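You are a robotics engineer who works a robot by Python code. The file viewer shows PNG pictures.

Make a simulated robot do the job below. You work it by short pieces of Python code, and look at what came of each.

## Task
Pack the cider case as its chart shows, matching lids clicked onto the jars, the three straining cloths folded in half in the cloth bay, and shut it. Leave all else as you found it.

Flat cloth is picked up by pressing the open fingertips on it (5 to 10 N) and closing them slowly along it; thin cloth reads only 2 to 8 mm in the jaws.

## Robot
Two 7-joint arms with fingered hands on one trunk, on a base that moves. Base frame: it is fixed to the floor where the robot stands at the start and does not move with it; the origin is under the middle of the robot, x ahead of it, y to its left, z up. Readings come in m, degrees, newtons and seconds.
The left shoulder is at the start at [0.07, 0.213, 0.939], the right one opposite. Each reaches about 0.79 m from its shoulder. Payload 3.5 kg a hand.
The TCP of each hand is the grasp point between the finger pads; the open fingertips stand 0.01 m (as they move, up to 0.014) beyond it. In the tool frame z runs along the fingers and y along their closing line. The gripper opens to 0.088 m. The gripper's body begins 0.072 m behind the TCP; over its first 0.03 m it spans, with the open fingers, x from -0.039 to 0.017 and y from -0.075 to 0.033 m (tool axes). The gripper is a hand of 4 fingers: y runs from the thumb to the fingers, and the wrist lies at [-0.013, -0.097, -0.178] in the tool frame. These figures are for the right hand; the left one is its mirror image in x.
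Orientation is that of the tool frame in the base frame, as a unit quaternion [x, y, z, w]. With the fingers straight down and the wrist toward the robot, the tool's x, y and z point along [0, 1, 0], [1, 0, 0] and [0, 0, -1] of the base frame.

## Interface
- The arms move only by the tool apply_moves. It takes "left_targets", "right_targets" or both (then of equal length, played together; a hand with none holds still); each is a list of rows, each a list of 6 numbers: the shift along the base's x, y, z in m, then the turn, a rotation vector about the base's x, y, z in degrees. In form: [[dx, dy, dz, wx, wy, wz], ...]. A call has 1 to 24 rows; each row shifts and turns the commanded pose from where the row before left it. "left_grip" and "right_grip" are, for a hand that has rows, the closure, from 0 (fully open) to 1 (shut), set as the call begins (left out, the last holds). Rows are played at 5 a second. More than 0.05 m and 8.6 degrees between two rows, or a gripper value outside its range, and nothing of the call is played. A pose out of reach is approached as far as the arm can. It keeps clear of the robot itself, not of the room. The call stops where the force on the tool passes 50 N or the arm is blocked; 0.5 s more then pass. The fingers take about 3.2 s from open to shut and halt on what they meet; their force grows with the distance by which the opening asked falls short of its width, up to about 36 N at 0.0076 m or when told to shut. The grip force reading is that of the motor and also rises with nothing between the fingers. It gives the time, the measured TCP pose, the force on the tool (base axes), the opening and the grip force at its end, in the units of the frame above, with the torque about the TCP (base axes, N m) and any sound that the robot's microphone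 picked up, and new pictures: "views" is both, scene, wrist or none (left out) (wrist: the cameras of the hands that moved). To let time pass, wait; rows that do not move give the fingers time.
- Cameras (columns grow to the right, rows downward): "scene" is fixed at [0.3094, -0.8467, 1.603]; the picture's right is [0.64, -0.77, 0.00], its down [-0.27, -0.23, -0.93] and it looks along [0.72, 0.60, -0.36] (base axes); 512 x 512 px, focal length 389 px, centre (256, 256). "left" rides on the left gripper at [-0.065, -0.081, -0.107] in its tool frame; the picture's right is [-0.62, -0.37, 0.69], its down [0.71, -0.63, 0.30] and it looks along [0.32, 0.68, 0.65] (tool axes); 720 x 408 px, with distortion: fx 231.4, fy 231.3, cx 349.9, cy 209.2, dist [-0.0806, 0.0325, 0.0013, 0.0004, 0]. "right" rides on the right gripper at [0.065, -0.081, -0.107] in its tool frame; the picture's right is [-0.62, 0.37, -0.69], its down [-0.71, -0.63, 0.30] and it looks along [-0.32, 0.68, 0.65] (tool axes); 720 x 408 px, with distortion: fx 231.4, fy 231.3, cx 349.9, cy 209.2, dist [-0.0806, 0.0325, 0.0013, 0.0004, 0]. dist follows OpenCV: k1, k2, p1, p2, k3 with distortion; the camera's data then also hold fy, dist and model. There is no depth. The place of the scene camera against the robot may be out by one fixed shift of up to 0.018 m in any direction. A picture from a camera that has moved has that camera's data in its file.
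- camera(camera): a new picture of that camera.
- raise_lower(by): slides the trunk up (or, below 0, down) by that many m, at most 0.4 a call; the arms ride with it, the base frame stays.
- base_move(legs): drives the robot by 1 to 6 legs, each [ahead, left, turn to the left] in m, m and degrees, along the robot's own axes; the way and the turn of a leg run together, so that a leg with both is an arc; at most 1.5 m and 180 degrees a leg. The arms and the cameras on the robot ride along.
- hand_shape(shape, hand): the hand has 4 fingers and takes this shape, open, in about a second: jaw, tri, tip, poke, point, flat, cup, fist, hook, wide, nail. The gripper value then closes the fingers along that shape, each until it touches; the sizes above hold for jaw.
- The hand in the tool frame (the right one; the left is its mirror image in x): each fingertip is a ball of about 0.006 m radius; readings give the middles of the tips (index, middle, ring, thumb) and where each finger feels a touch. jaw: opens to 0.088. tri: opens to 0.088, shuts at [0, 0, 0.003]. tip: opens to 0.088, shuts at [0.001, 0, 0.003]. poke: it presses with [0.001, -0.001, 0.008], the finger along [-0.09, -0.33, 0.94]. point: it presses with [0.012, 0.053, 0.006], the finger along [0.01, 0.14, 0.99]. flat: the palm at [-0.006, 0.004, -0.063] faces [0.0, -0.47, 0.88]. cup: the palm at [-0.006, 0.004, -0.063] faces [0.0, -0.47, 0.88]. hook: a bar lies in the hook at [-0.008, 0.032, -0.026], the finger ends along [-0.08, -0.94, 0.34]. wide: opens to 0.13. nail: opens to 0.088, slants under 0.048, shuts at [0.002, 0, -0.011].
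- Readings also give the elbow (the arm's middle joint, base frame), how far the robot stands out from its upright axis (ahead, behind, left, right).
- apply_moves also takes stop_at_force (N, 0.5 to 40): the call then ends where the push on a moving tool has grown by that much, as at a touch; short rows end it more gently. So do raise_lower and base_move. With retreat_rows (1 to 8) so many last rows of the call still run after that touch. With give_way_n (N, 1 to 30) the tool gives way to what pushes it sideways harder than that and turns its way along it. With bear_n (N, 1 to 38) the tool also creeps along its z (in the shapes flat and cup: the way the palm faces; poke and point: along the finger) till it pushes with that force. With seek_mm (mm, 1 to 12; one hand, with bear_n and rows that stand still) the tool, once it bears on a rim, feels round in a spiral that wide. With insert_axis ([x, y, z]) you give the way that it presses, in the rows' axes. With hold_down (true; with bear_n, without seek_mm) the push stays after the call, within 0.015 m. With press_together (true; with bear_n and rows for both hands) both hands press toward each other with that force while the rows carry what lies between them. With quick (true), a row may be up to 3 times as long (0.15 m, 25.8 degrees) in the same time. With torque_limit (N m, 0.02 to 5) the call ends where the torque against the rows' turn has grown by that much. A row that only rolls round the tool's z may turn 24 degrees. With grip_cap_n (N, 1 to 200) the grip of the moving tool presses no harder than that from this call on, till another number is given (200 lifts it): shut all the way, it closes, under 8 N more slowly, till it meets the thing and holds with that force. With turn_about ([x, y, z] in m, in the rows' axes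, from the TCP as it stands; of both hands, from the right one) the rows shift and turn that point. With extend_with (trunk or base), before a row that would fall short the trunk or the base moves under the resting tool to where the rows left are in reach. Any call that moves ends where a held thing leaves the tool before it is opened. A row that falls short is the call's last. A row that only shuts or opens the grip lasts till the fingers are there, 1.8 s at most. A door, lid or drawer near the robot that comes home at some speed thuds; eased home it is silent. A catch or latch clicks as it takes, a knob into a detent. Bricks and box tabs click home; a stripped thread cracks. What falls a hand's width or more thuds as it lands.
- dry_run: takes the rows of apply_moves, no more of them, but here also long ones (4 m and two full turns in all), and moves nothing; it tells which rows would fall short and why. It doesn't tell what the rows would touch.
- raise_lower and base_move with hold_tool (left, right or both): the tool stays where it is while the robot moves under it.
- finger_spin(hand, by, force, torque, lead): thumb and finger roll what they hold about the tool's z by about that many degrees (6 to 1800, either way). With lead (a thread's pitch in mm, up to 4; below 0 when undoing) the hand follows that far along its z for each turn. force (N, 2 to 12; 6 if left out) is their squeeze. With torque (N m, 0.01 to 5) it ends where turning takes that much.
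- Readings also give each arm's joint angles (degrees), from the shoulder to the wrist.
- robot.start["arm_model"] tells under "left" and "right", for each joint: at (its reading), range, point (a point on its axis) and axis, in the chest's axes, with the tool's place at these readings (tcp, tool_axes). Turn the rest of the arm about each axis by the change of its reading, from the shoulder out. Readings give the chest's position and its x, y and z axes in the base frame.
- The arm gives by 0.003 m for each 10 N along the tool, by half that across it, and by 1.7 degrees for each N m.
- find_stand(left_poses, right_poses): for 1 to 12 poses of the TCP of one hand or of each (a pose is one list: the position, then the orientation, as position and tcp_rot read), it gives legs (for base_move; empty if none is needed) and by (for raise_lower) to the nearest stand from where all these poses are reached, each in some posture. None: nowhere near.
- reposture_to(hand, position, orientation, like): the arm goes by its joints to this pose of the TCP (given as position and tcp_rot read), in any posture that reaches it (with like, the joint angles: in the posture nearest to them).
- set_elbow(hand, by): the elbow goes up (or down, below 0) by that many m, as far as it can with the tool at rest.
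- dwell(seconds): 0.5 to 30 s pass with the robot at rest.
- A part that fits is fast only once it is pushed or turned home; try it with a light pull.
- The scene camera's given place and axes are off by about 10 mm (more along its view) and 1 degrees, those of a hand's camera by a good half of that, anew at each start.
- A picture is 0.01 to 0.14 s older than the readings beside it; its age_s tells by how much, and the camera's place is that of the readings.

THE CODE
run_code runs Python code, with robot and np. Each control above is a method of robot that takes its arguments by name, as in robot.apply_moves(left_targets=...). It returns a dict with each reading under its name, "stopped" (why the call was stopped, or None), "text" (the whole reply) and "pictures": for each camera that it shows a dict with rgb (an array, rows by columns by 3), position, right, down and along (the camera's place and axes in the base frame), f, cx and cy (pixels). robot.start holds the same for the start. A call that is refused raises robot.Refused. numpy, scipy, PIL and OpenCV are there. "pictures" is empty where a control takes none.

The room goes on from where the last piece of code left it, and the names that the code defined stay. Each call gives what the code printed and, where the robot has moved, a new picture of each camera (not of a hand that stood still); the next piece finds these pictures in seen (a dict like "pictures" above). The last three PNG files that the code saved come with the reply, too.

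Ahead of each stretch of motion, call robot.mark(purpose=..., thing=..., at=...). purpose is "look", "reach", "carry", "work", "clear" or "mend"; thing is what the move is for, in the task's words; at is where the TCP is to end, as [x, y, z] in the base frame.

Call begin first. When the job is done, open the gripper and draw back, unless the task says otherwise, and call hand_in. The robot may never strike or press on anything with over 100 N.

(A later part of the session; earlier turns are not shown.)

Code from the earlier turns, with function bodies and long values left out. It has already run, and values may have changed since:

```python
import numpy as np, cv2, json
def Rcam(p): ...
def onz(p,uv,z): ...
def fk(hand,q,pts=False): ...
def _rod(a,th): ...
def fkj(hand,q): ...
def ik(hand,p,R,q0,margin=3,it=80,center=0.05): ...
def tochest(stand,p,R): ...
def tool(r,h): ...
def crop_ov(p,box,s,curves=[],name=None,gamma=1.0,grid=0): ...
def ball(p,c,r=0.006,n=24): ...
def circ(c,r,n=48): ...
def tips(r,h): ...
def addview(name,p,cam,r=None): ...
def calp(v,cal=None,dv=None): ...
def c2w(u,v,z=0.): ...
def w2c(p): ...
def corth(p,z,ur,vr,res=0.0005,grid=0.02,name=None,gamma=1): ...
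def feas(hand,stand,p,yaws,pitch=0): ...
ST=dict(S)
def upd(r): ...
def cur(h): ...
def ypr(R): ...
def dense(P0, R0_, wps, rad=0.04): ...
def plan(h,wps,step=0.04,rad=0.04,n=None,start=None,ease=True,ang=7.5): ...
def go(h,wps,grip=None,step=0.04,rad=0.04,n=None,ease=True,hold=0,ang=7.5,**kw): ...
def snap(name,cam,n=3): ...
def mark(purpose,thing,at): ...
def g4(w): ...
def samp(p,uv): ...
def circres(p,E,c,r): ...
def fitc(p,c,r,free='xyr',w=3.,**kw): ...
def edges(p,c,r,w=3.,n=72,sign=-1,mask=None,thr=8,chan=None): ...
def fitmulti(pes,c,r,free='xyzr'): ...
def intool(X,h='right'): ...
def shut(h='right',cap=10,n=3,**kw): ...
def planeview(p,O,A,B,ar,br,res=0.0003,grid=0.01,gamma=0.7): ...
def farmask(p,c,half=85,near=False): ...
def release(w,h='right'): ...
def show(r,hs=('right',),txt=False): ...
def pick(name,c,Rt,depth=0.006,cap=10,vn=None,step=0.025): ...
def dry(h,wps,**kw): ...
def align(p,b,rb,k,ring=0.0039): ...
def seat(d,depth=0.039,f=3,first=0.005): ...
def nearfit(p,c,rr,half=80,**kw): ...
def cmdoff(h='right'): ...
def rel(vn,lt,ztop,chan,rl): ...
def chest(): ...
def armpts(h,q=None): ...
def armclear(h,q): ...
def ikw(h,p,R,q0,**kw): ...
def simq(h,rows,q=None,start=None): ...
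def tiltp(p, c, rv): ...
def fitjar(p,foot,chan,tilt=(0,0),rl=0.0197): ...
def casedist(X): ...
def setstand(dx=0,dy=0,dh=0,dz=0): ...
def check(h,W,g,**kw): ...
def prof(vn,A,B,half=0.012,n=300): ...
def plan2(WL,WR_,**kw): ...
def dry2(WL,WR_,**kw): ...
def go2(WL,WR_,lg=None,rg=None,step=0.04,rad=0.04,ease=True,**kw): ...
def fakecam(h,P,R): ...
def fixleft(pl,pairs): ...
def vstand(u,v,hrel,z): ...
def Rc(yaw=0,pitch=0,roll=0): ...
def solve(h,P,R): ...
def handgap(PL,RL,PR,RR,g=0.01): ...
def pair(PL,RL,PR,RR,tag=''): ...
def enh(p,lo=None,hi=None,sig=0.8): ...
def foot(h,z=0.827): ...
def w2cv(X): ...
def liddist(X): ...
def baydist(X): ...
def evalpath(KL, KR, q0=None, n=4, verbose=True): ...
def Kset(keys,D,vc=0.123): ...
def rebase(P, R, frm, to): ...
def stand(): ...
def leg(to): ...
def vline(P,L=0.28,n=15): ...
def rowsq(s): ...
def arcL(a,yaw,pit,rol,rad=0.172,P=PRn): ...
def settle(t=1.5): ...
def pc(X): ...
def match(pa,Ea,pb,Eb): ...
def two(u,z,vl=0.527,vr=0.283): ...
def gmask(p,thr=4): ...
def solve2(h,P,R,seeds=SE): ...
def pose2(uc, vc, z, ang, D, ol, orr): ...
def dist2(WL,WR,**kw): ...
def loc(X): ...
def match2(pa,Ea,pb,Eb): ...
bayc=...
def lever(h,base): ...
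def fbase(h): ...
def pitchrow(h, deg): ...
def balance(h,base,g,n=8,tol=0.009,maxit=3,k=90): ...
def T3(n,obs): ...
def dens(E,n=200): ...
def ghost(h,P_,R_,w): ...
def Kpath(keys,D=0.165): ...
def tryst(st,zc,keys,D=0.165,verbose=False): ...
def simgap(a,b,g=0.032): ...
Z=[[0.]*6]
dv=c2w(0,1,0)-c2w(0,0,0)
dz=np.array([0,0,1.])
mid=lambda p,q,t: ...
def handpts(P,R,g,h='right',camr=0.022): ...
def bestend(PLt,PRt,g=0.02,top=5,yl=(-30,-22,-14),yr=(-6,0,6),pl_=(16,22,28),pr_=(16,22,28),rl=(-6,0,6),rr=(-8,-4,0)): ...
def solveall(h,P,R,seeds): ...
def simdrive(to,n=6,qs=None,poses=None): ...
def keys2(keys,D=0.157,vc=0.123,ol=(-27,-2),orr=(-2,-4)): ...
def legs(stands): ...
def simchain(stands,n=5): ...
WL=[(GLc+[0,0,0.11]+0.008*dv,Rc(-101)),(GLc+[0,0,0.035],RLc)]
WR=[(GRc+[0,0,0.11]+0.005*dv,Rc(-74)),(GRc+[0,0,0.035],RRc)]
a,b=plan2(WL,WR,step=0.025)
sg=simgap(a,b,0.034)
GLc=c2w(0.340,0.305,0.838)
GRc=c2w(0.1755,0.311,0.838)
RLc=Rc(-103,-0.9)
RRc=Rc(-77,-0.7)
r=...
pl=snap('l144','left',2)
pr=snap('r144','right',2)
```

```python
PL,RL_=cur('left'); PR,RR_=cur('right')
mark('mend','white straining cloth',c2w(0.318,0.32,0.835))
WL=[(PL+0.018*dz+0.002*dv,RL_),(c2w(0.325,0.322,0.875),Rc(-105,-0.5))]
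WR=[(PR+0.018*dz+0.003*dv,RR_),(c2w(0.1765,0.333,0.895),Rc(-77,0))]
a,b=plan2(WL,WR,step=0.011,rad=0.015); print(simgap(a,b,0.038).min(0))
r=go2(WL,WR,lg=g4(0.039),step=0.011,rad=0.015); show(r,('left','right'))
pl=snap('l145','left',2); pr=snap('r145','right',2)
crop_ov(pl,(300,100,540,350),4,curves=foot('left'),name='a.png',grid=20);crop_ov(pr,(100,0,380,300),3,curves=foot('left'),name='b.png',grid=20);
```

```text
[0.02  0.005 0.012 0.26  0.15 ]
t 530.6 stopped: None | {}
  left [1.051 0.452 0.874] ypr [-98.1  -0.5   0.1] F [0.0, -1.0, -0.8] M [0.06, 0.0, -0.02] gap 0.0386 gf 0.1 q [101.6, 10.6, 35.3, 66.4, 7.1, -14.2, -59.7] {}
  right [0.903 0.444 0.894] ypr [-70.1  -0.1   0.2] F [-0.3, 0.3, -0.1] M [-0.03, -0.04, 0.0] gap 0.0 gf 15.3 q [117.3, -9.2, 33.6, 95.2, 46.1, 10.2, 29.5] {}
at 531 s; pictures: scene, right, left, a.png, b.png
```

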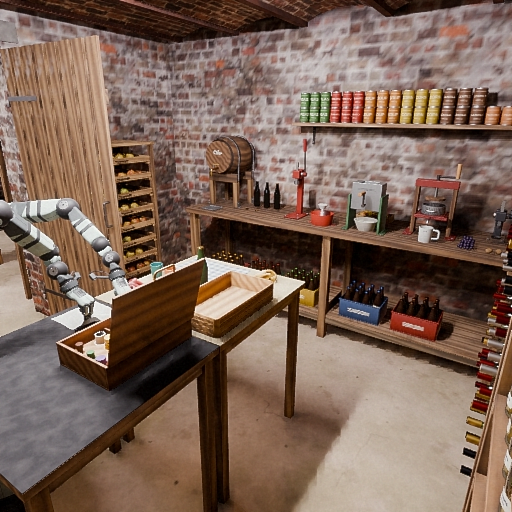

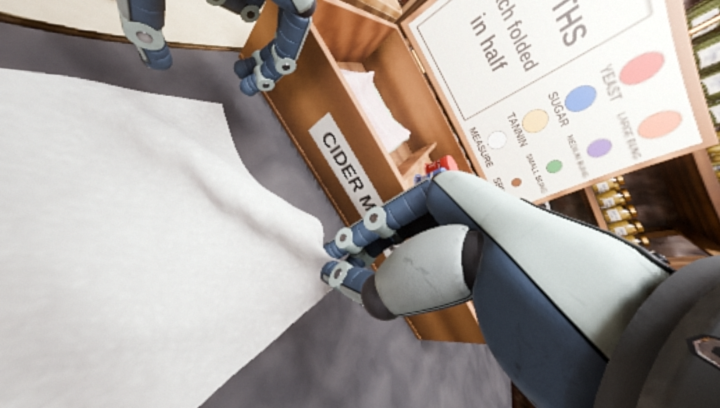

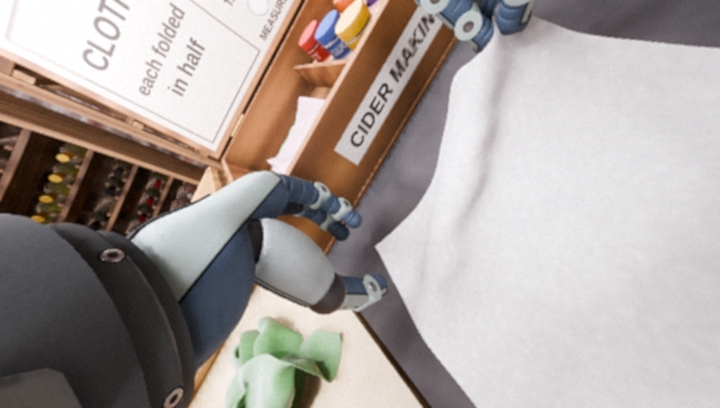

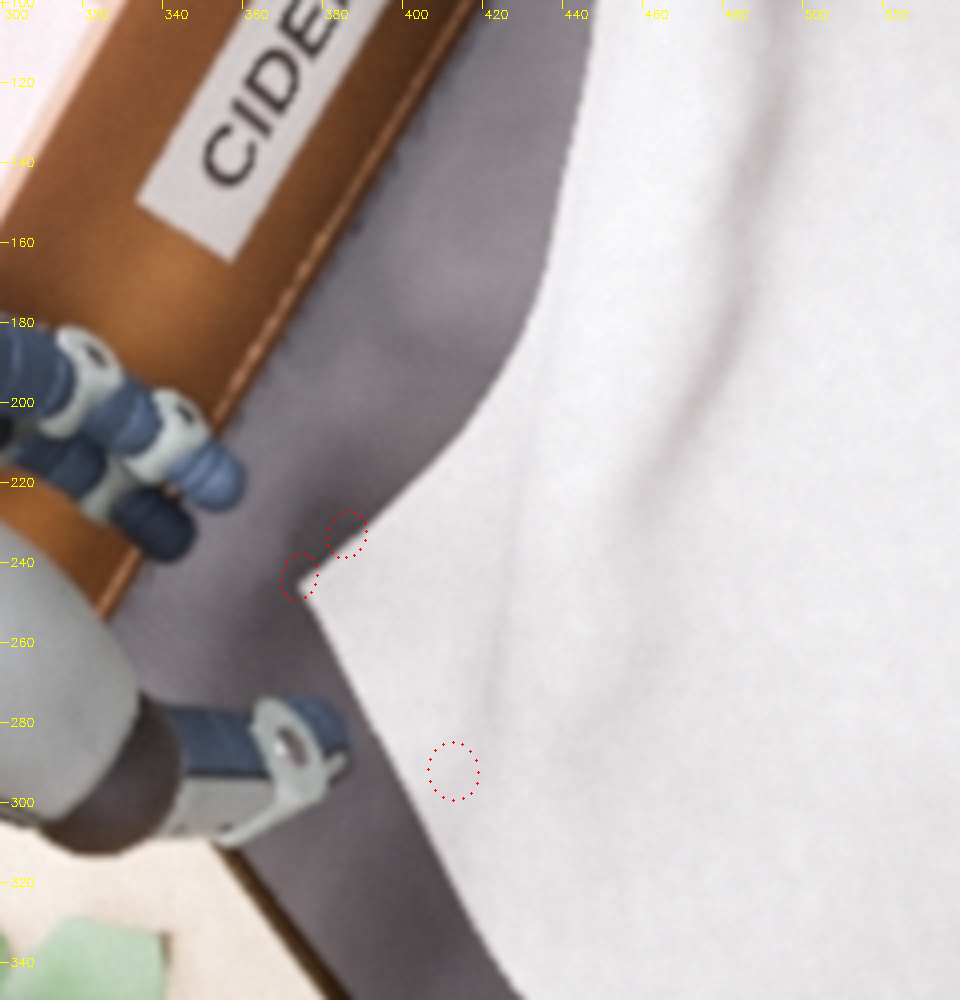

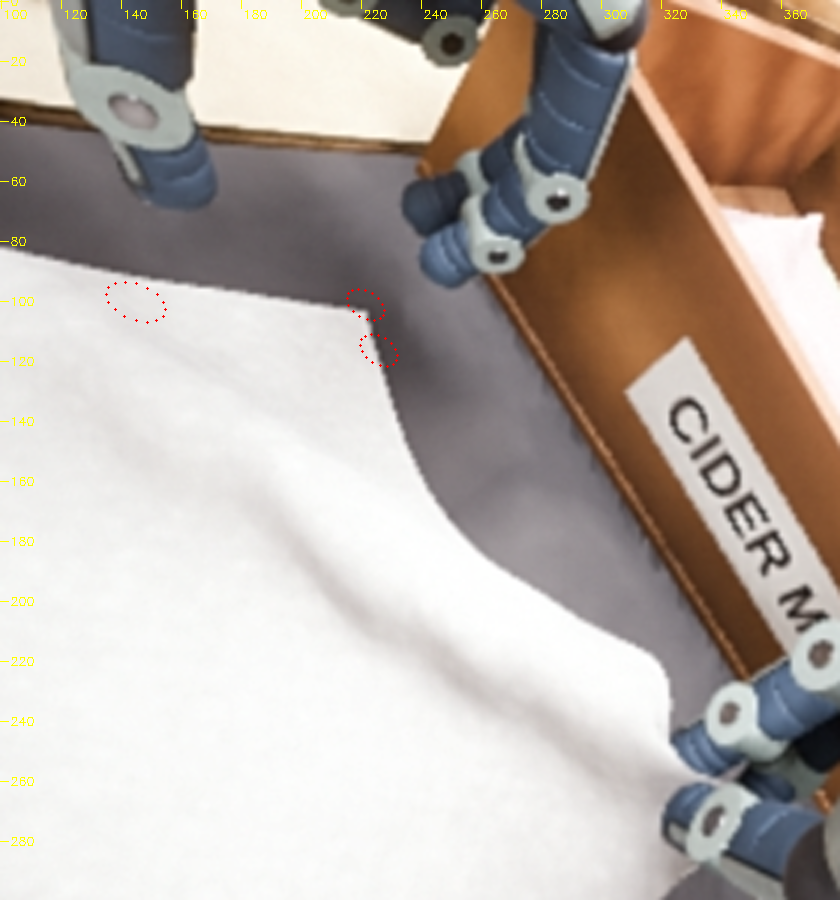

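```python
C0=w2c(onz(pl,(374,245.5),0.827)); E1=w2c(onz(pl,(400,222),0.827)); S1=w2c(onz(pl,(400,295),0.827))
e=(E1-C0)[:2]; e/=np.linalg.norm(e); n=np.array([e[1],-e[0]]); print(C0,e,n,(S1-C0)[:2]/np.linalg.norm((S1-C0)[:2]))
g=C0[:2]+0.0225*e+0.018*n; yawsq=np.degrees(np.arctan2(-n[1],-n[0])); print(g,yawsq)
GLc=c2w(g[0],g[1],0.838); RLc=Rc(yawsq-5,-0.3)
X,r_=handpts(GLc,RLc,0.039,'left'); print((baydist(X)-r_).min(),handgap(GLc,RLc,*cur('right'),g=0.039))
if (baydist(X)-r_).min()>0.006:
    r=go('left',[(GLc+[0,0,0.02],RLc),(GLc,RLc)],step=0.011,rad=0.012); show(r,('left',))
    bL=fbase('left')
    r=upd(robot.apply_moves(left_targets=Z*5,bear_n=8)); show(r,('left','right'))
    print(lever('left',bL))
    pl=snap('l146','left',2); pr=snap('r146','right',2)
    crop_ov(pl,(280,170,460,330),5,name='a.png');crop_ov(pr,(100,20,300,200),5,name='b.png');
```

```text
[0.326 0.295 0.827] [-0.949  0.314] [0.314 0.949] [0.313 0.95 ]
[0.31 0.32] -108.32470975583945
0.01779901121049544 0.038526883807121104
t 532.6 stopped: None | {}
  left [1.036 0.448 0.838] ypr [-106.3   -0.2   -0.1] F [0.0, -1.2, -0.3] M [0.11, -0.01, -0.03] gap 0.0386 gf 0.0 q [95.3, 8.0, 33.7, 59.4, 1.5, -18.8, -65.3] {}
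t 533.8 stopped: None | {}
  left [1.037 0.447 0.834] ypr [-106.2   -0.2    0.1] F [-0.5, -0.5, 10.1] M [0.37, -0.09, -0.02] gap 0.0395 gf 0.1 q [94.2, 7.3, 33.5, 57.5, 1.3, -19.3, -65.3] {'left_mean force': [-0.11, -0.56, 4.83], 'left_touch': [None, [0.0109, 0.0244, 0.0099], None, None]}
  right [0.902 0.444 0.894] ypr [-70.1   0.1   0.3] F [-0.1, 0.2, -0.2] M [-0.02, -0.04, 0.0] gap 0.0 gf 15.2 q [117.2, -9.2, 33.5, 95.0, 46.0, 10.1, 29.3] {'right_mean force': [-0.14, 0.11, -0.07]}
(np.float64(10.398593380307325), np.float64(-0.02565926041384753))
at 534 s; pictures: scene, left, a.png, b.png
```

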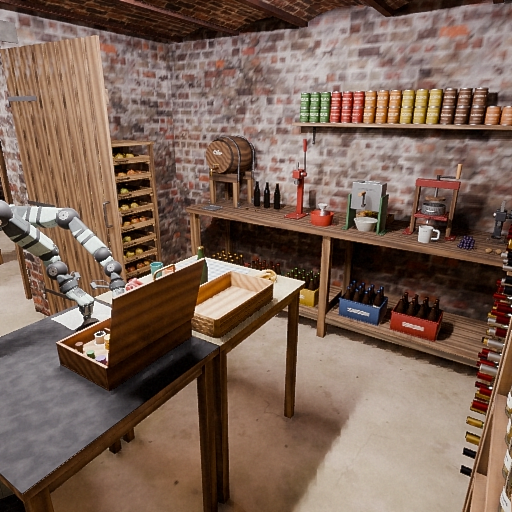

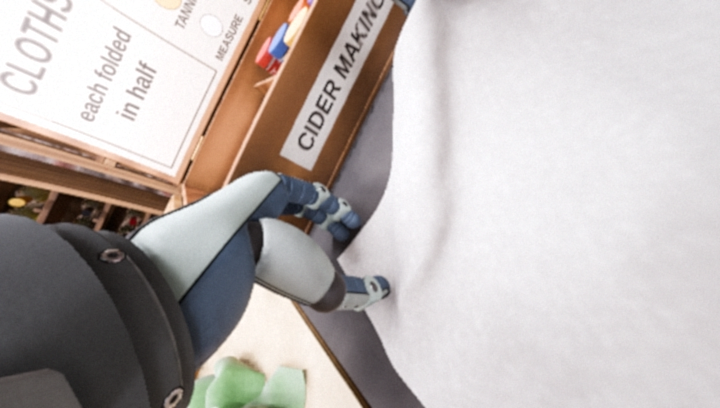

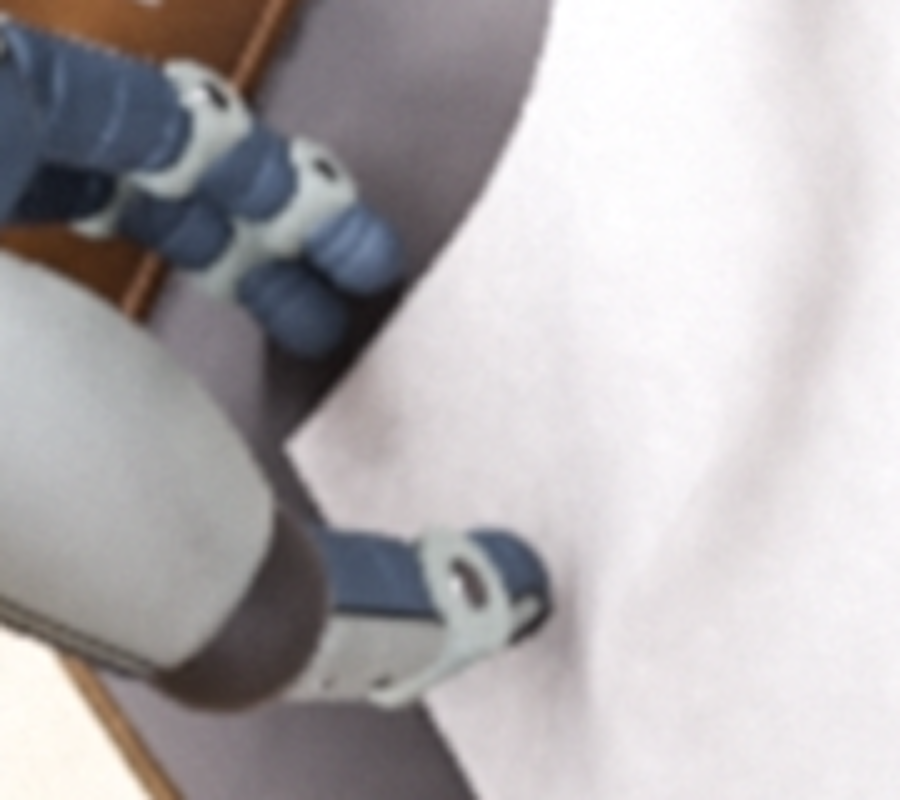

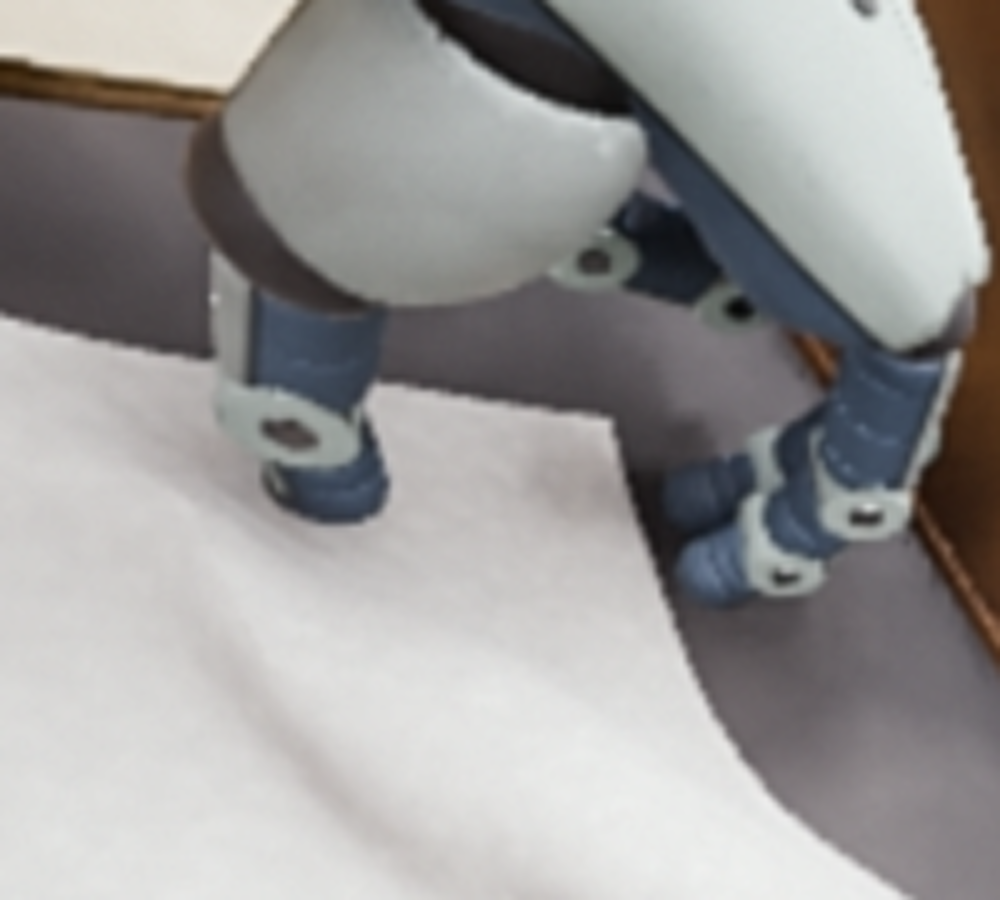

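```python
r=upd(robot.apply_moves(left_targets=[pitchrow('left',-0.7)]+Z*2,bear_n=8)); print(lever('left',bL),r.get('left_touch'))
lv=lever('left',bL)[1]
if -0.022<lv<-0.002:
    r=upd(robot.apply_moves(left_targets=Z*9,left_grip=1.0,grip_cap_n=15,bear_n=8)); show(r,('left',))
    print(np.round(ST['left_fingertips'],4))
pl=snap('l147','left',2); pr=snap('r147','right',2)
crop_ov(pl,(280,170,460,330),5,name='a.png');crop_ov(pr,(100,20,300,200),5,name='b.png');
```

```text
(np.float64(7.594392012939662), np.float64(0.006127873768736689)) [[-0.0106, 0.027, 0.0105], [0.0114, 0.0253, 0.0099], None, None]
at 535 s; pictures: scene, a.png, b.png
```

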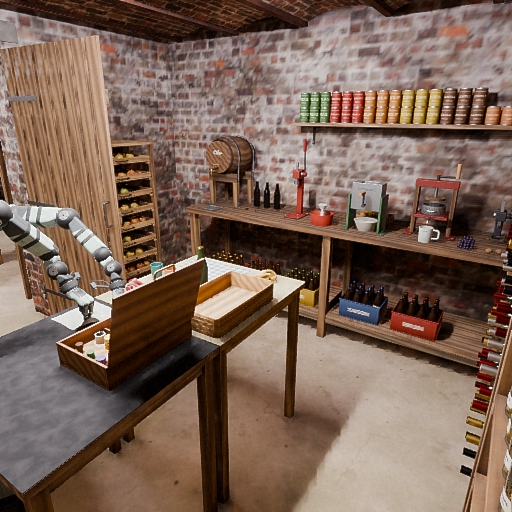

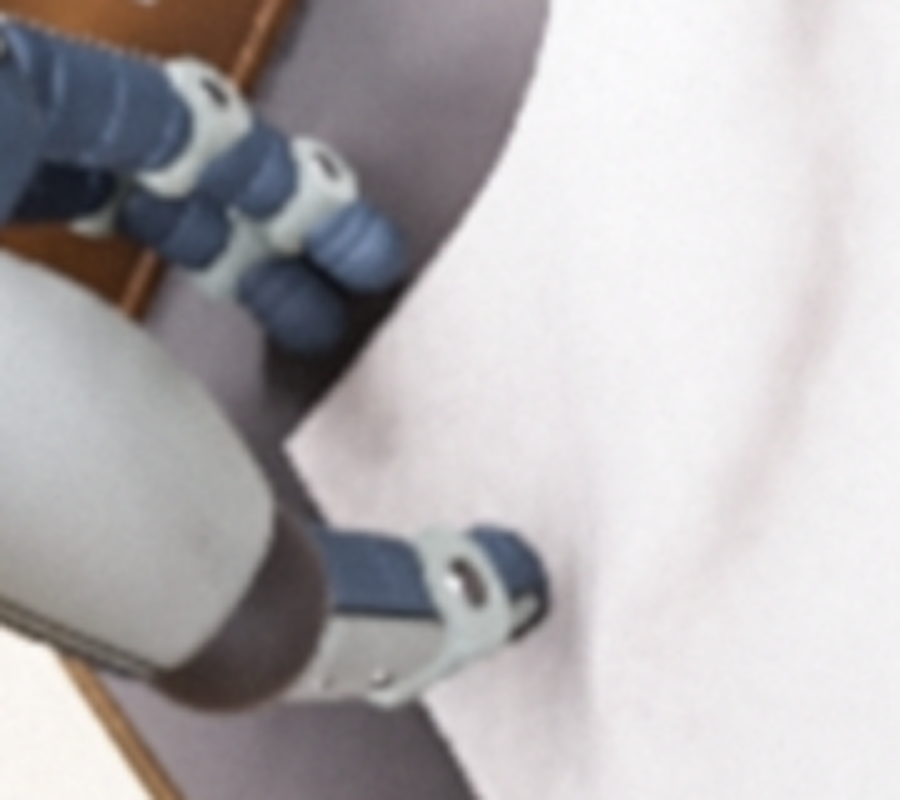

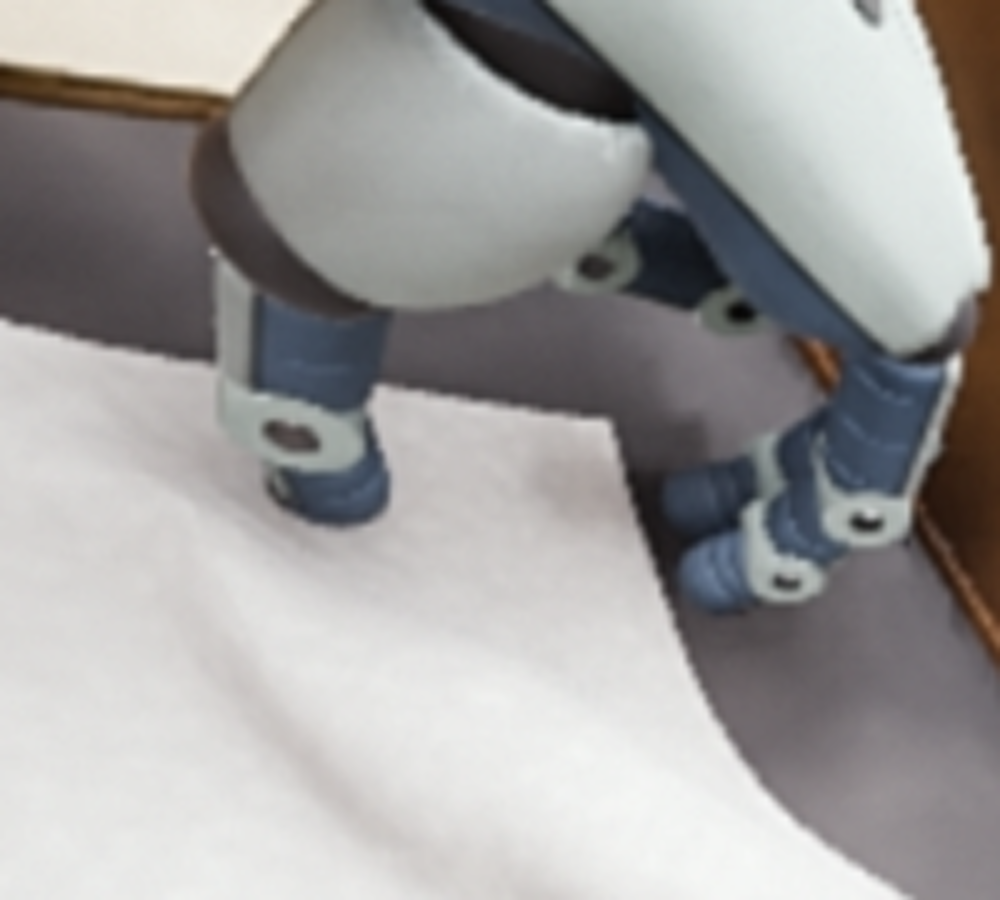

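```python
r=upd(robot.apply_moves(left_targets=[pitchrow('left',0.4)]+Z*2,bear_n=8)); print(lever('left',bL),r.get('left_touch'))
lv=lever('left',bL)[1]
if -0.024<lv<0.001:
    r=upd(robot.apply_moves(left_targets=Z*9,left_grip=1.0,grip_cap_n=15,bear_n=8)); show(r,('left',))
    print(np.round(ST['left_fingertips'],4))
pl=snap('l148','left',2); pr=snap('r148','right',2)
crop_ov(pl,(280,170,460,330),5,name='a.png');crop_ov(pr,(100,20,300,200),5,name='b.png');
```

```text
(np.float64(8.589448232313142), np.float64(-0.0009827750807021144)) [[-0.0103, 0.0269, 0.0099], [0.0106, 0.025, 0.0092], None, None]
t 539.8 stopped: None | {}
  left [1.038 0.45  0.834] ypr [-106.4   -0.7   -0.1] F [0.3, 5.2, 9.6] M [0.3, -0.04, -0.02] gap 0.0 gf 15.2 q [94.2, 7.3, 33.2, 57.2, 1.4, -20.1, -65.3] {'left_mean force': [0.63, 4.41, 8.44]}
[[-0.006 -0.003  0.002]
 [ 0.007 -0.007 -0.   ]
 [ 0.021 -0.004 -0.055]
 [-0.001 -0.015  0.002]]
at 540 s; pictures: scene, left, a.png, b.png
```

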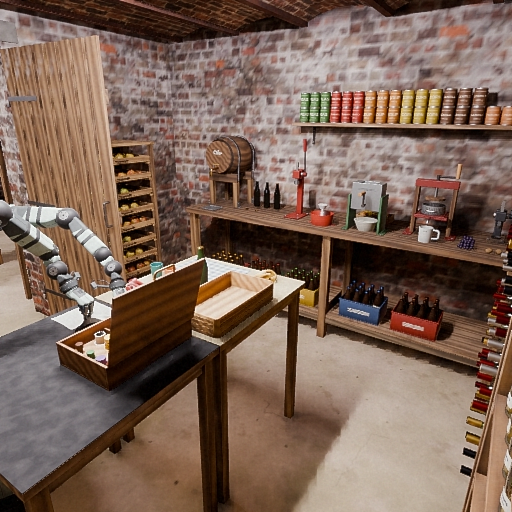

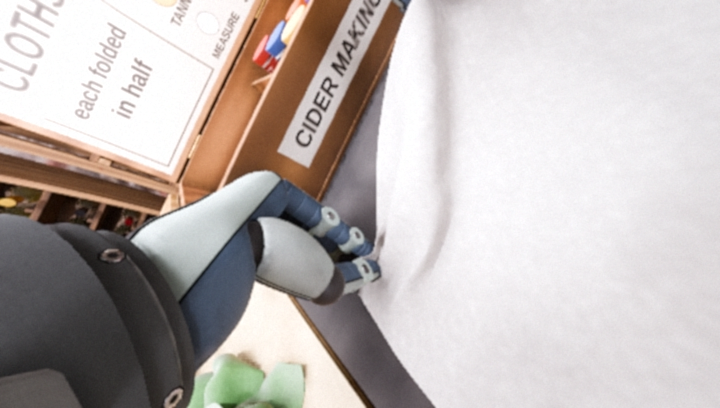

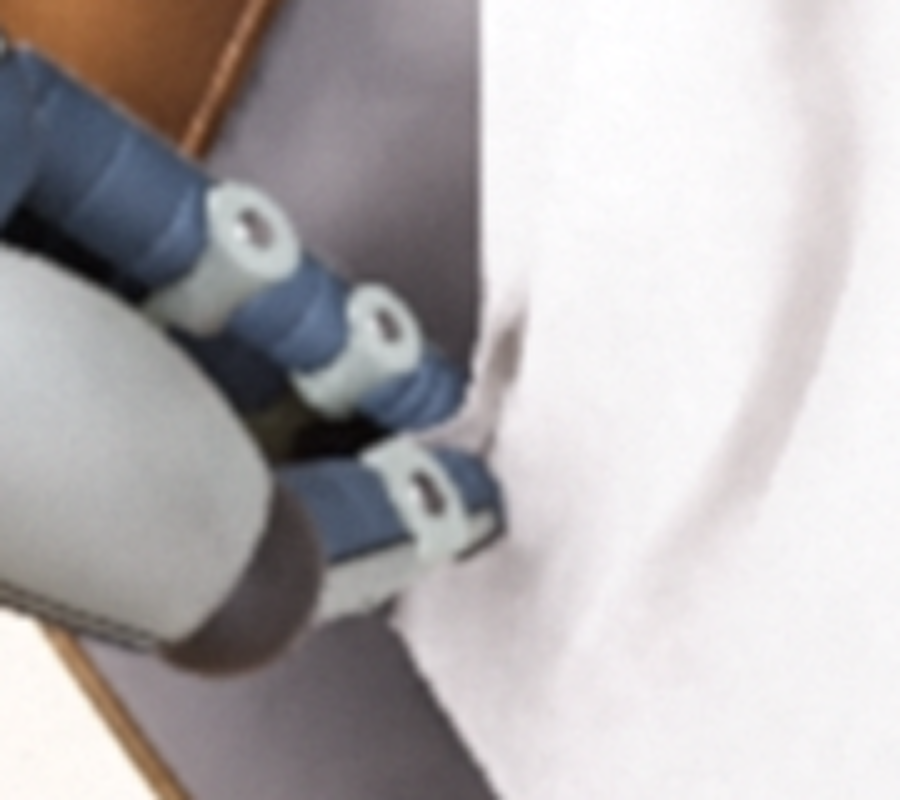

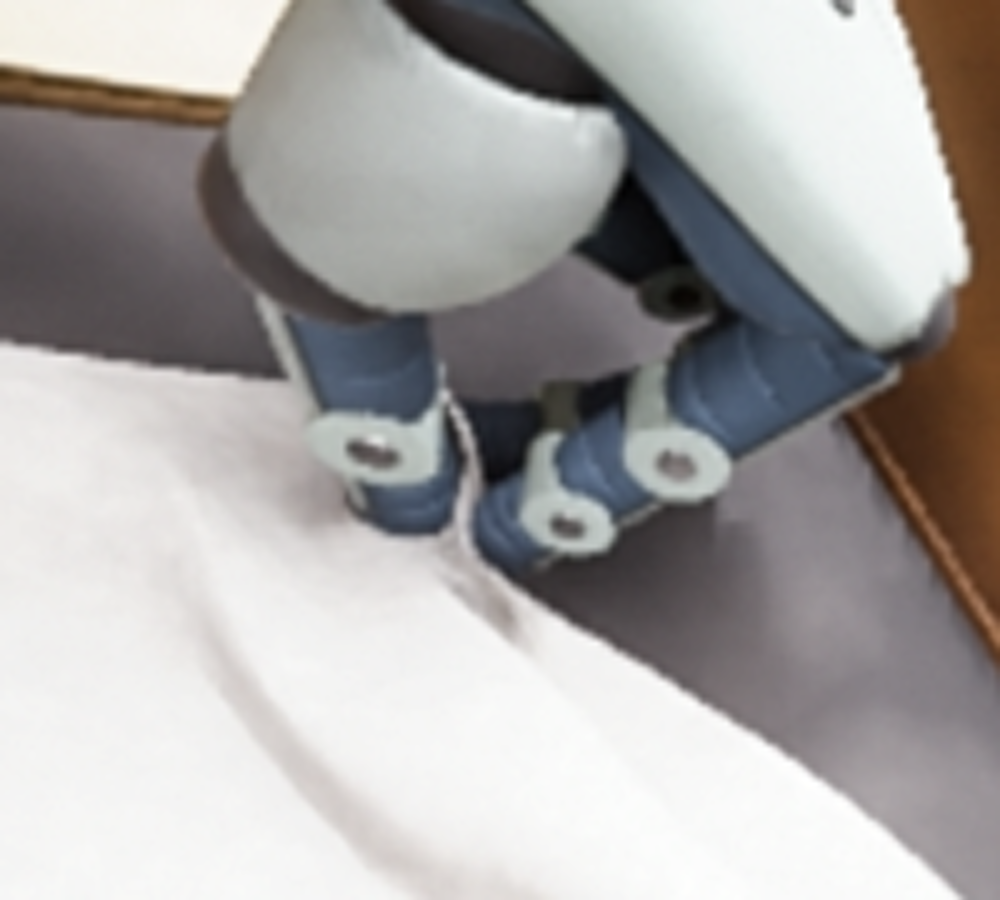

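```python
PL,RL_=cur('left'); PR,RR_=cur('right'); print(pc(PL),pc(PR),ST['right_ft_force'])
mark('carry','white straining cloth',c2w(0.18,0.38,1.195))
WL=[(PL+0.02*dz,RL_),(c2w(0.328,0.342,0.93),Rc(-104,0,-2))]; WR=[(PR+0.006*dz,RR_),(c2w(0.1765,0.342,0.93),Rc(-76,0,1))]
print(np.round(dist2(WL,WR,step=0.014),3),handgap(*WL[-1],*WR[-1]))
r=go2(WL,WR,step=0.014); show(r,('left','right'))
print(np.round(ST['left_fingertips'],4),np.round(ST['right_fingertips'],4))
```

```text
[0.312 0.321 0.834] [0.177 0.333 0.895] [-0.1, 0.0, 0.0]
[0.147 0.145 0.144 0.144 0.145 0.147 0.148 0.15  0.152] 0.0248404371529867
t 542.1 stopped: None | {}
  left [1.05  0.47  0.926] ypr [-97.2   0.1  -1.6] F [0.1, -1.3, -0.5] M [0.13, 0.02, -0.05] gap 0.0 gf 15.3 q [111.2, 14.9, 34.2, 76.9, 7.4, -14.2, -56.2] {}
  right [0.901 0.453 0.929] ypr [-69.    0.1   0.6] F [0.0, 0.3, -0.1] M [-0.03, -0.01, -0.01] gap 0.0 gf 14.4 q [123.4, -7.8, 36.3, 99.8, 46.9, 8.1, 29.6] {}
[[-0.006 -0.003  0.002]
 [ 0.008 -0.006  0.001]
 [ 0.021 -0.004 -0.055]
 [-0.001 -0.013  0.002]] [[ 0.008 -0.003  0.002]
 [-0.008 -0.004  0.002]
 [-0.022 -0.004 -0.056]
 [ 0.003 -0.012  0.002]]
at 542 s; pictures: scene, right, left
```

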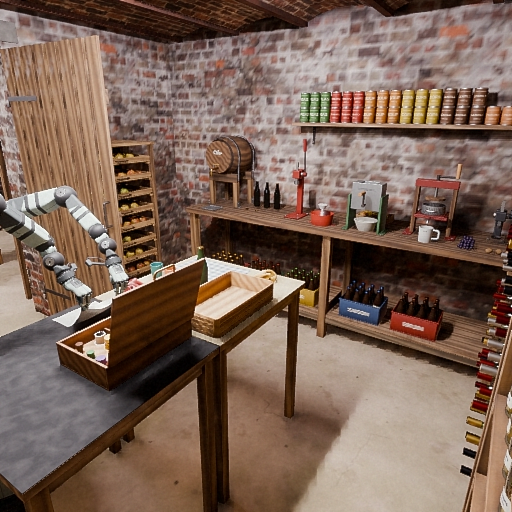

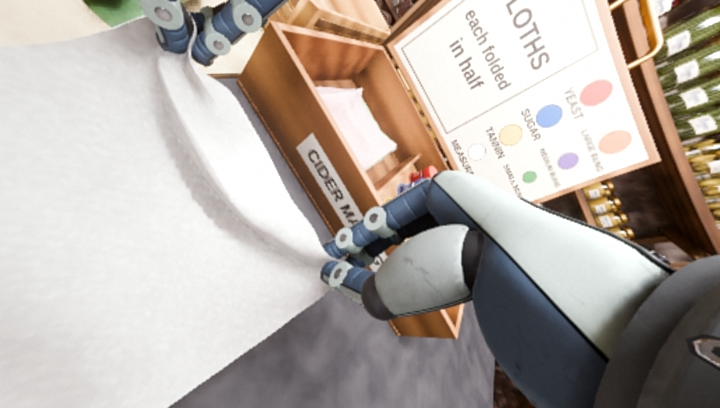

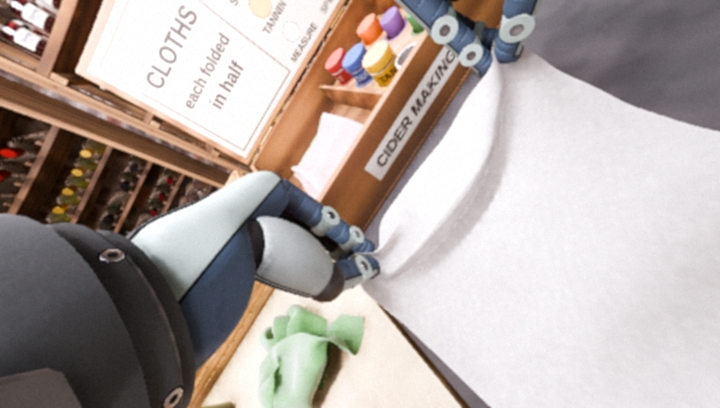

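```python
SB=(-0.398,0.236,-12); s0=stand(); Dw=0.153
a,b=pose2(0.11,0.123,1.195,-90,Dw,(-26,15,-4),(0,15,-3))
a0=rebase(*a,SB,s0); b0=rebase(*b,SB,s0); print(pc(a0[0]),pc(b0[0]),s0)
K=[pose2(0.25,0.385,1.04,-180,Dw,(-104,4,-2),(-76,4,0)),pose2(0.24,0.40,1.12,-171,Dw,(-98,8,-3),(-70,8,-1)),pose2(0.225,0.39,1.175,-154,Dw,(-85,12,-4),(-58,12,-2)),(a0,b0)]
WL=[k[0] for k in K]; WR=[k[1] for k in K]
print(np.round(dist2(WL,WR,step=0.026,rad=0.03),3)); o=evalpath([cur('left')]+WL,[cur('right')]+WR,n=4); print(o)
if o[-1]>0.02 and dry2(WL,WR,step=0.026,rad=0.03):
    r=go2(WL,WR,step=0.026,rad=0.03); show(r,('left','right'))
    print(np.round(ST['left_fingertips'],4),np.round(ST['right_fingertips'],4))
    BACK=[(-0.30,0.92,-48),(-0.56,0.84,-34),(-0.68,0.56,-20),(-0.58,0.265,-12),SB]
    o=simchain(BACK); print(o[::3]); print(o[:,3:].min(0))
```

```text
[0.266 0.431 1.195] [0.155 0.326 1.195] (np.float64(-0.054954760796763355), np.float64(0.8260851434723727), -58.8)
[0.15  0.151 0.152 0.152 0.153 0.153 0.153 0.153 0.152 0.151 0.151 0.151 0.153]
0 [111, 15, 34, 76, 7, -15, -56] [123, -8, 36, 99, 47, 8, 29] [0.0, 37.7, 0.426, 0.297, 0.063, 0.0, 15.003, 0.428, 0.298, 0.066, 0.022]
1 [130, 25, 35, 94, 11, -16, -54] [141, -7, 47, 110, 55, -2, 35] [0.0, 39.925, 0.507, 0.37, 0.176, 0.0, 15.657, 0.509, 0.371, 0.176, 0.028]
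2 [144, 31, 37, 104, 16, -14, -46] [153, -1, 51, 113, 55, -6, 26] [0.0, 26.498, 0.565, 0.421, 0.257, 0.0, 17.175, 0.538, 0.399, 0.244, 0.032]
3 [154, 30, 40, 112, 25, -7, -29] [158, 9, 47, 113, 48, -3, 6] [0.0, 16.427, 0.603, 0.452, 0.31, 0.0, 12.372, 0.521, 0.389, 0.281, 0.034]
4 [160, 23, 45, 118, 35, 0, -9] [157, 17, 44, 111, 40, 0, -11] [0.0, 10.415, 0.62, 0.466, 0.331, 0.0, 12.865, 0.49, 0.37, 0.29, 0.035]
[ 0.    10.415  0.426  0.297  0.063  0.    12.372  0.428  0.298  0.066  0.022]
t 545.8 stopped: None | {}
  left [0.978 0.552 1.194] ypr [-65.9  15.   -4.2] F [0.2, -0.3, -0.2] M [0.01, 0.01, -0.02] gap 0.0 gf 14.8 q [158.8, 23.8, 46.0, 118.4, 36.1, 0.7, -9.0] {}
  right [0.88  0.434 1.196] ypr [-40.   15.2  -2.8] F [-0.3, 0.4, 0.1] M [-0.03, -0.02, -0.02] gap 0.0 gf 14.9 q [157.5, 17.8, 43.7, 111.7, 39.5, -0.1, -11.1] {}
[[-0.006 -0.002  0.002]
 [ 0.008 -0.007  0.   ]
 [ 0.021 -0.004 -0.055]
 [-0.001 -0.013  0.002]] [[ 0.008 -0.003  0.002]
 [-0.008 -0.004  0.002]
 [-0.022 -0.004 -0.056]
 [ 0.001 -0.012  0.002]]
[[ -0.102   0.849 -56.64    0.338   0.656   0.496   0.519   0.395]
 [ -0.25    0.905 -50.16    0.346   0.746   0.589   0.595   0.478]
 [ -0.406   0.896 -42.4     0.348   0.785   0.633   0.632   0.514]
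 [ -0.56    0.84  -34.      0.372   0.802   0.649   0.651   0.532]
 [ -0.64    0.675 -25.6     0.345   0.721   0.57    0.567   0.451]
 [ -0.663   0.5   -18.4     0.349   0.617   0.468   0.462   0.345]
 [ -0.603   0.323 -13.6     0.348   0.469   0.327   0.318   0.196]
 [ -0.507   0.253 -12.      0.326   0.39    0.266   0.227   0.129]
 [ -0.398   0.236 -12.      0.29    0.366   0.249   0.193   0.114]]
[0.29  0.366 0.249 0.193 0.114]
at 546 s; pictures: scene, right, left
```

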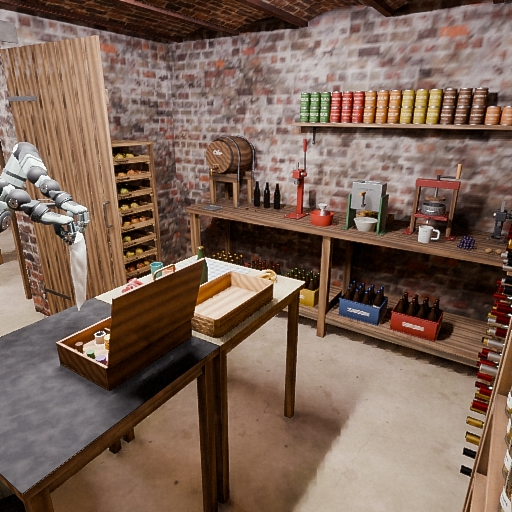

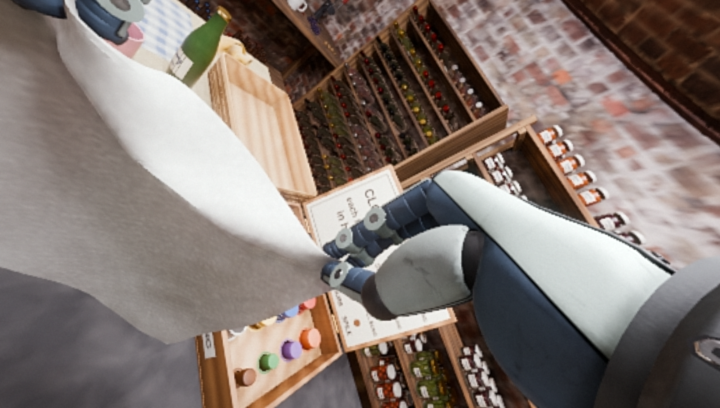

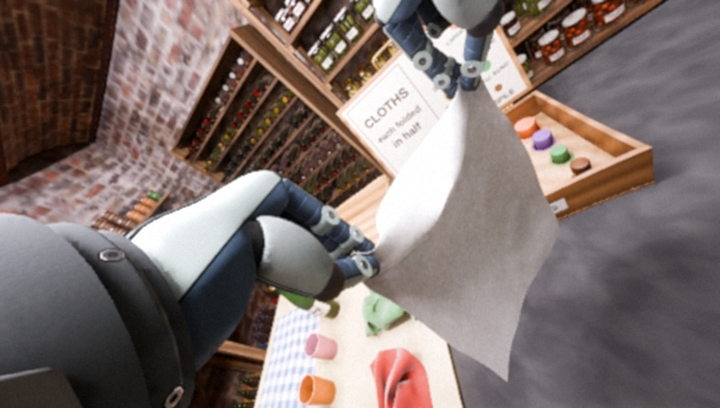

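```python
mark('carry','white straining cloth',c2w(0.11,0.047,1.195))
r=upd(robot.base_move(legs=legs([(-0.30,0.92,-48),(-0.56,0.84,-34),(-0.68,0.56,-20),(-0.58,0.255,-12)]))); print(r['stopped'],stand(),ST['left_finger_force'],ST['right_finger_force'])
if not r['stopped'] and ST['left_finger_force']>10 and ST['right_finger_force']>10:
    r=upd(robot.base_move(legs=[leg((-0.40,0.236,-12))])); show(r,('left','right')); print(stand(),pc(cur('left')[0]),pc(cur('right')[0]))
    settle(1.5)
    pl=snap('l149','left',1); pr=snap('r149','right',1)
    crop_ov(pl,(340,60,720,408),2.5,curves=bayc(),name='a.png',grid=20); crop_ov(pr,(0,0,380,408),2.3,curves=bayc(),name='b.png',grid=20);
```

```text
None (np.float64(-0.5804371570489463), np.float64(0.24943848283081138), -11.9) 15.3 14.8
t 555.6 stopped: None | {}
  left [0.85  0.298 1.193] ypr [-19.5  15.1  -4.2] F [-0.1, -0.3, -0.1] M [0.06, -0.02, 0.03] gap 0.0 gf 15.1 q [158.9, 23.8, 46.1, 118.6, 36.1, 0.7, -8.9] {}
  right [0.868 0.146 1.196] ypr [ 6.3 15.1 -2.8] F [0.2, -0.3, 0.2] M [0.04, 0.06, 0.0] gap 0.0 gf 14.9 q [157.6, 17.8, 43.8, 112.0, 39.6, -0.1, -11.0] {}
(np.float64(-0.40096059741783824), np.float64(0.23759092852701738), -12.100000000000001) [0.107 0.194 1.193] [0.106 0.04  1.196]
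at 558 s; pictures: scene, right, left, a.png, b.png
```

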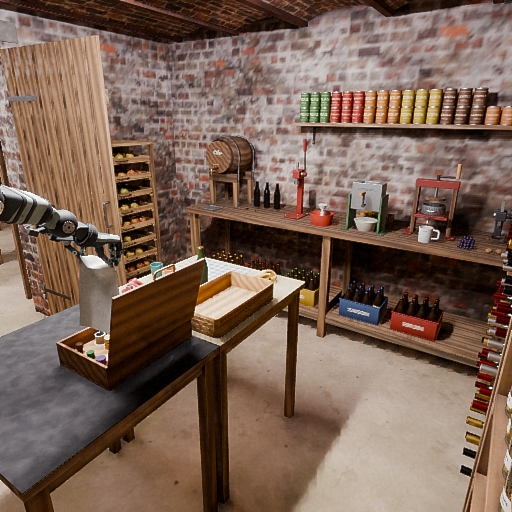

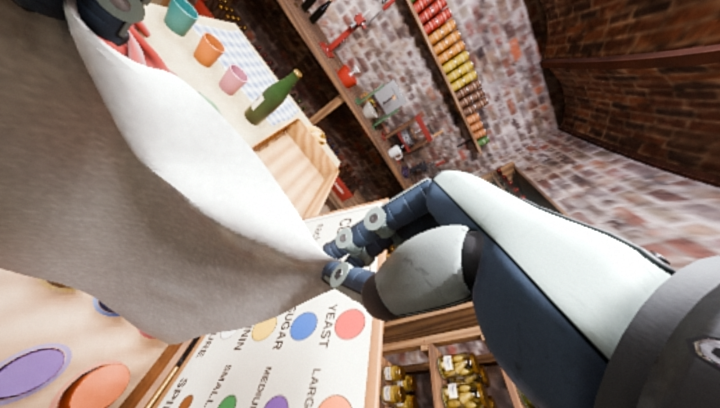

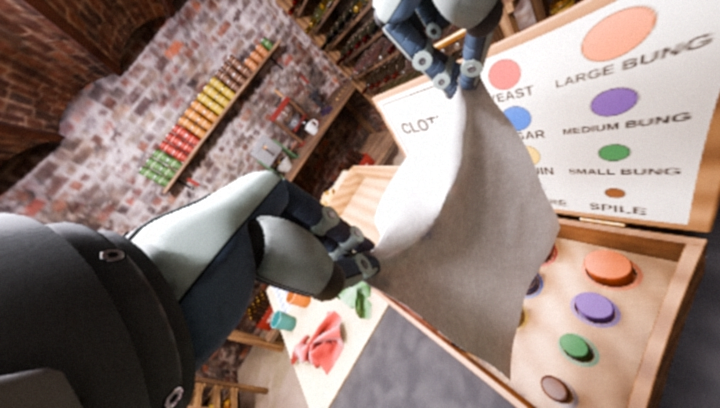

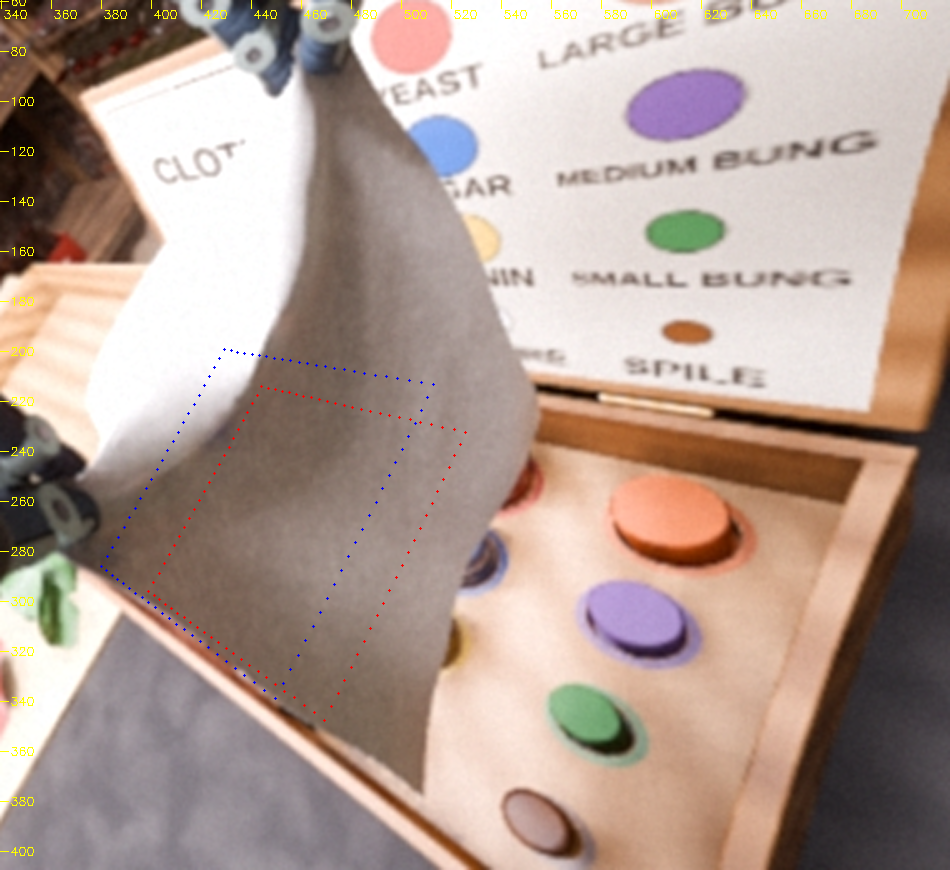

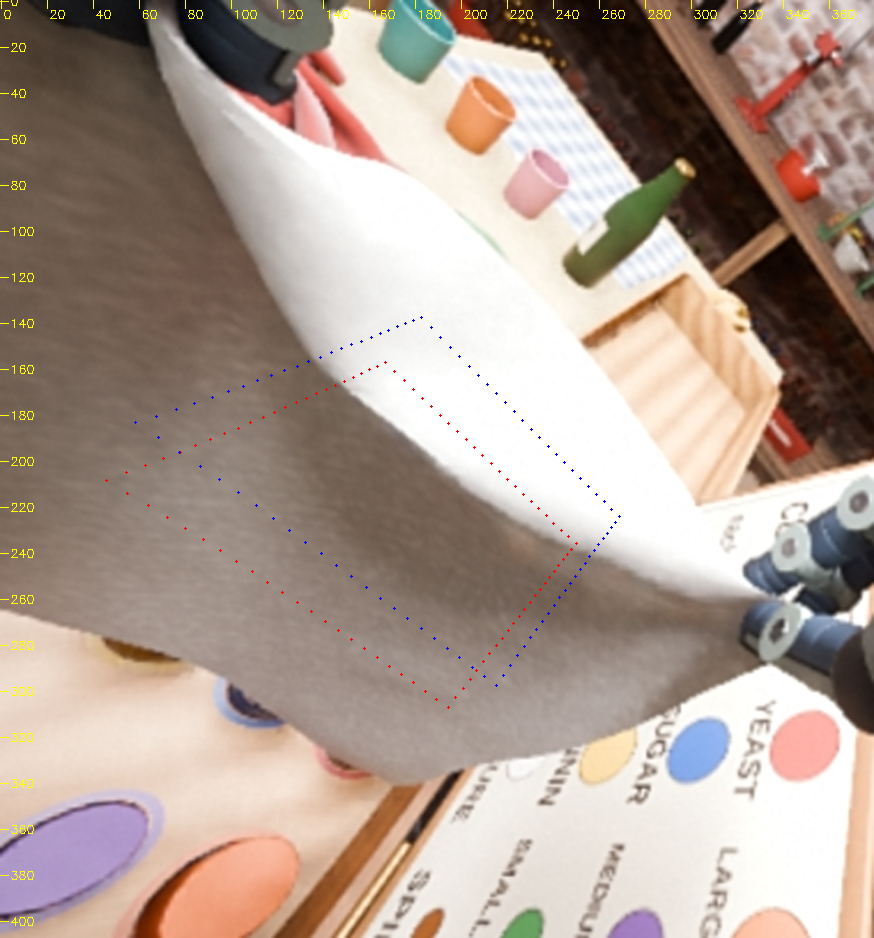

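```python
p0=calp('l133')
for a_,b_ in [((561,386),(554,388)),((605,262),(607.5,265)),((577,343),(574,345.5))]:
    print(np.round(w2c(onz(pl,b_,0.875))-w2c(onz(p0,a_,0.875)),4))
print('hem',pc(onz(pl,(508,378),0.93)),pc(onz(pl,(556,225),0.93)),pc(onz(pr,(178,342),0.93)),pc(onz(pl,(530,280),0.93)))
KL,KR=keys2([(0.24,1.19,22),(0.315,1.172,26),(0.335,1.13,28)],D=0.153,vc=0.121,ol=(-26,-4),orr=(1,-3))
print(evalpath([cur('left')]+KL,[cur('right')]+KR,n=3))
mark('carry','white straining cloth',KR[-1][0])
if dry2(KL,KR,step=0.02):
    r=go2(KL,KR,step=0.02); show(r,('left','right'))
    settle(1.5)
    pl=snap('l150','left',1); pr=snap('r150','right',1)
    crop_ov(pl,(340,60,720,408),2.5,curves=bayc(),name='a.png',grid=20); crop_ov(pr,(0,0,380,408),2.3,curves=bayc(),name='b.png',grid=20);
```

```text
[0.    0.002 0.   ]
[ 0.    -0.001  0.   ]
[-0. -0.  0.]
hem [0.086 0.229 0.93 ] [0.107 0.027 0.93 ] [0.1  0.02 0.93] [0.107 0.111 0.93 ]
0 [158, 24, 46, 118, 36, 1, -9] [157, 18, 44, 111, 39, 0, -11] [0.0, 11.54, 0.362, 0.248, 0.278, 0.0, 12.919, 0.19, 0.108, 0.279, 0.036]
1 [143, 22, 40, 95, 24, 3, -26] [139, 7, 40, 82, 30, 1, -22] [0.0, 26.854, 0.364, 0.252, 0.273, 0.0, 30.378, 0.176, 0.111, 0.273, 0.041]
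2 [132, 20, 38, 78, 16, 1, -32] [126, 0, 38, 59, 24, -2, -26] [0.0, 38.278, 0.358, 0.248, 0.255, 0.0, 22.973, 0.157, 0.102, 0.255, 0.043]
3 [125, 20, 37, 75, 10, 6, -35] [119, -2, 36, 55, 21, 3, -27] [0.0, 42.535, 0.346, 0.236, 0.213, 0.0, 21.44, 0.128, 0.084, 0.213, 0.044]
[ 0.    11.54   0.346  0.236  0.213  0.    12.919  0.128  0.084  0.213  0.036]
t 561.2 stopped: None | {}
  left [1.075 0.33  1.131] ypr [-19.3  27.8  -3.7] F [-0.2, 0.9, 0.2] M [-0.03, 0.0, -0.07] gap 0.0 gf 15.3 q [126.6, 19.0, 35.3, 76.2, 9.7, 5.9, -33.5] {}
  right [1.094 0.178 1.13 ] ypr [ 7.9 28.1 -3.1] F [-0.3, -0.1, 0.2] M [0.01, 0.01, 0.0] gap 0.0 gf 15.0 q [120.5, -1.7, 34.9, 57.0, 20.0, 3.6, -24.9] {}
at 561 s; pictures: scene, right, left, a.png, b.png
```

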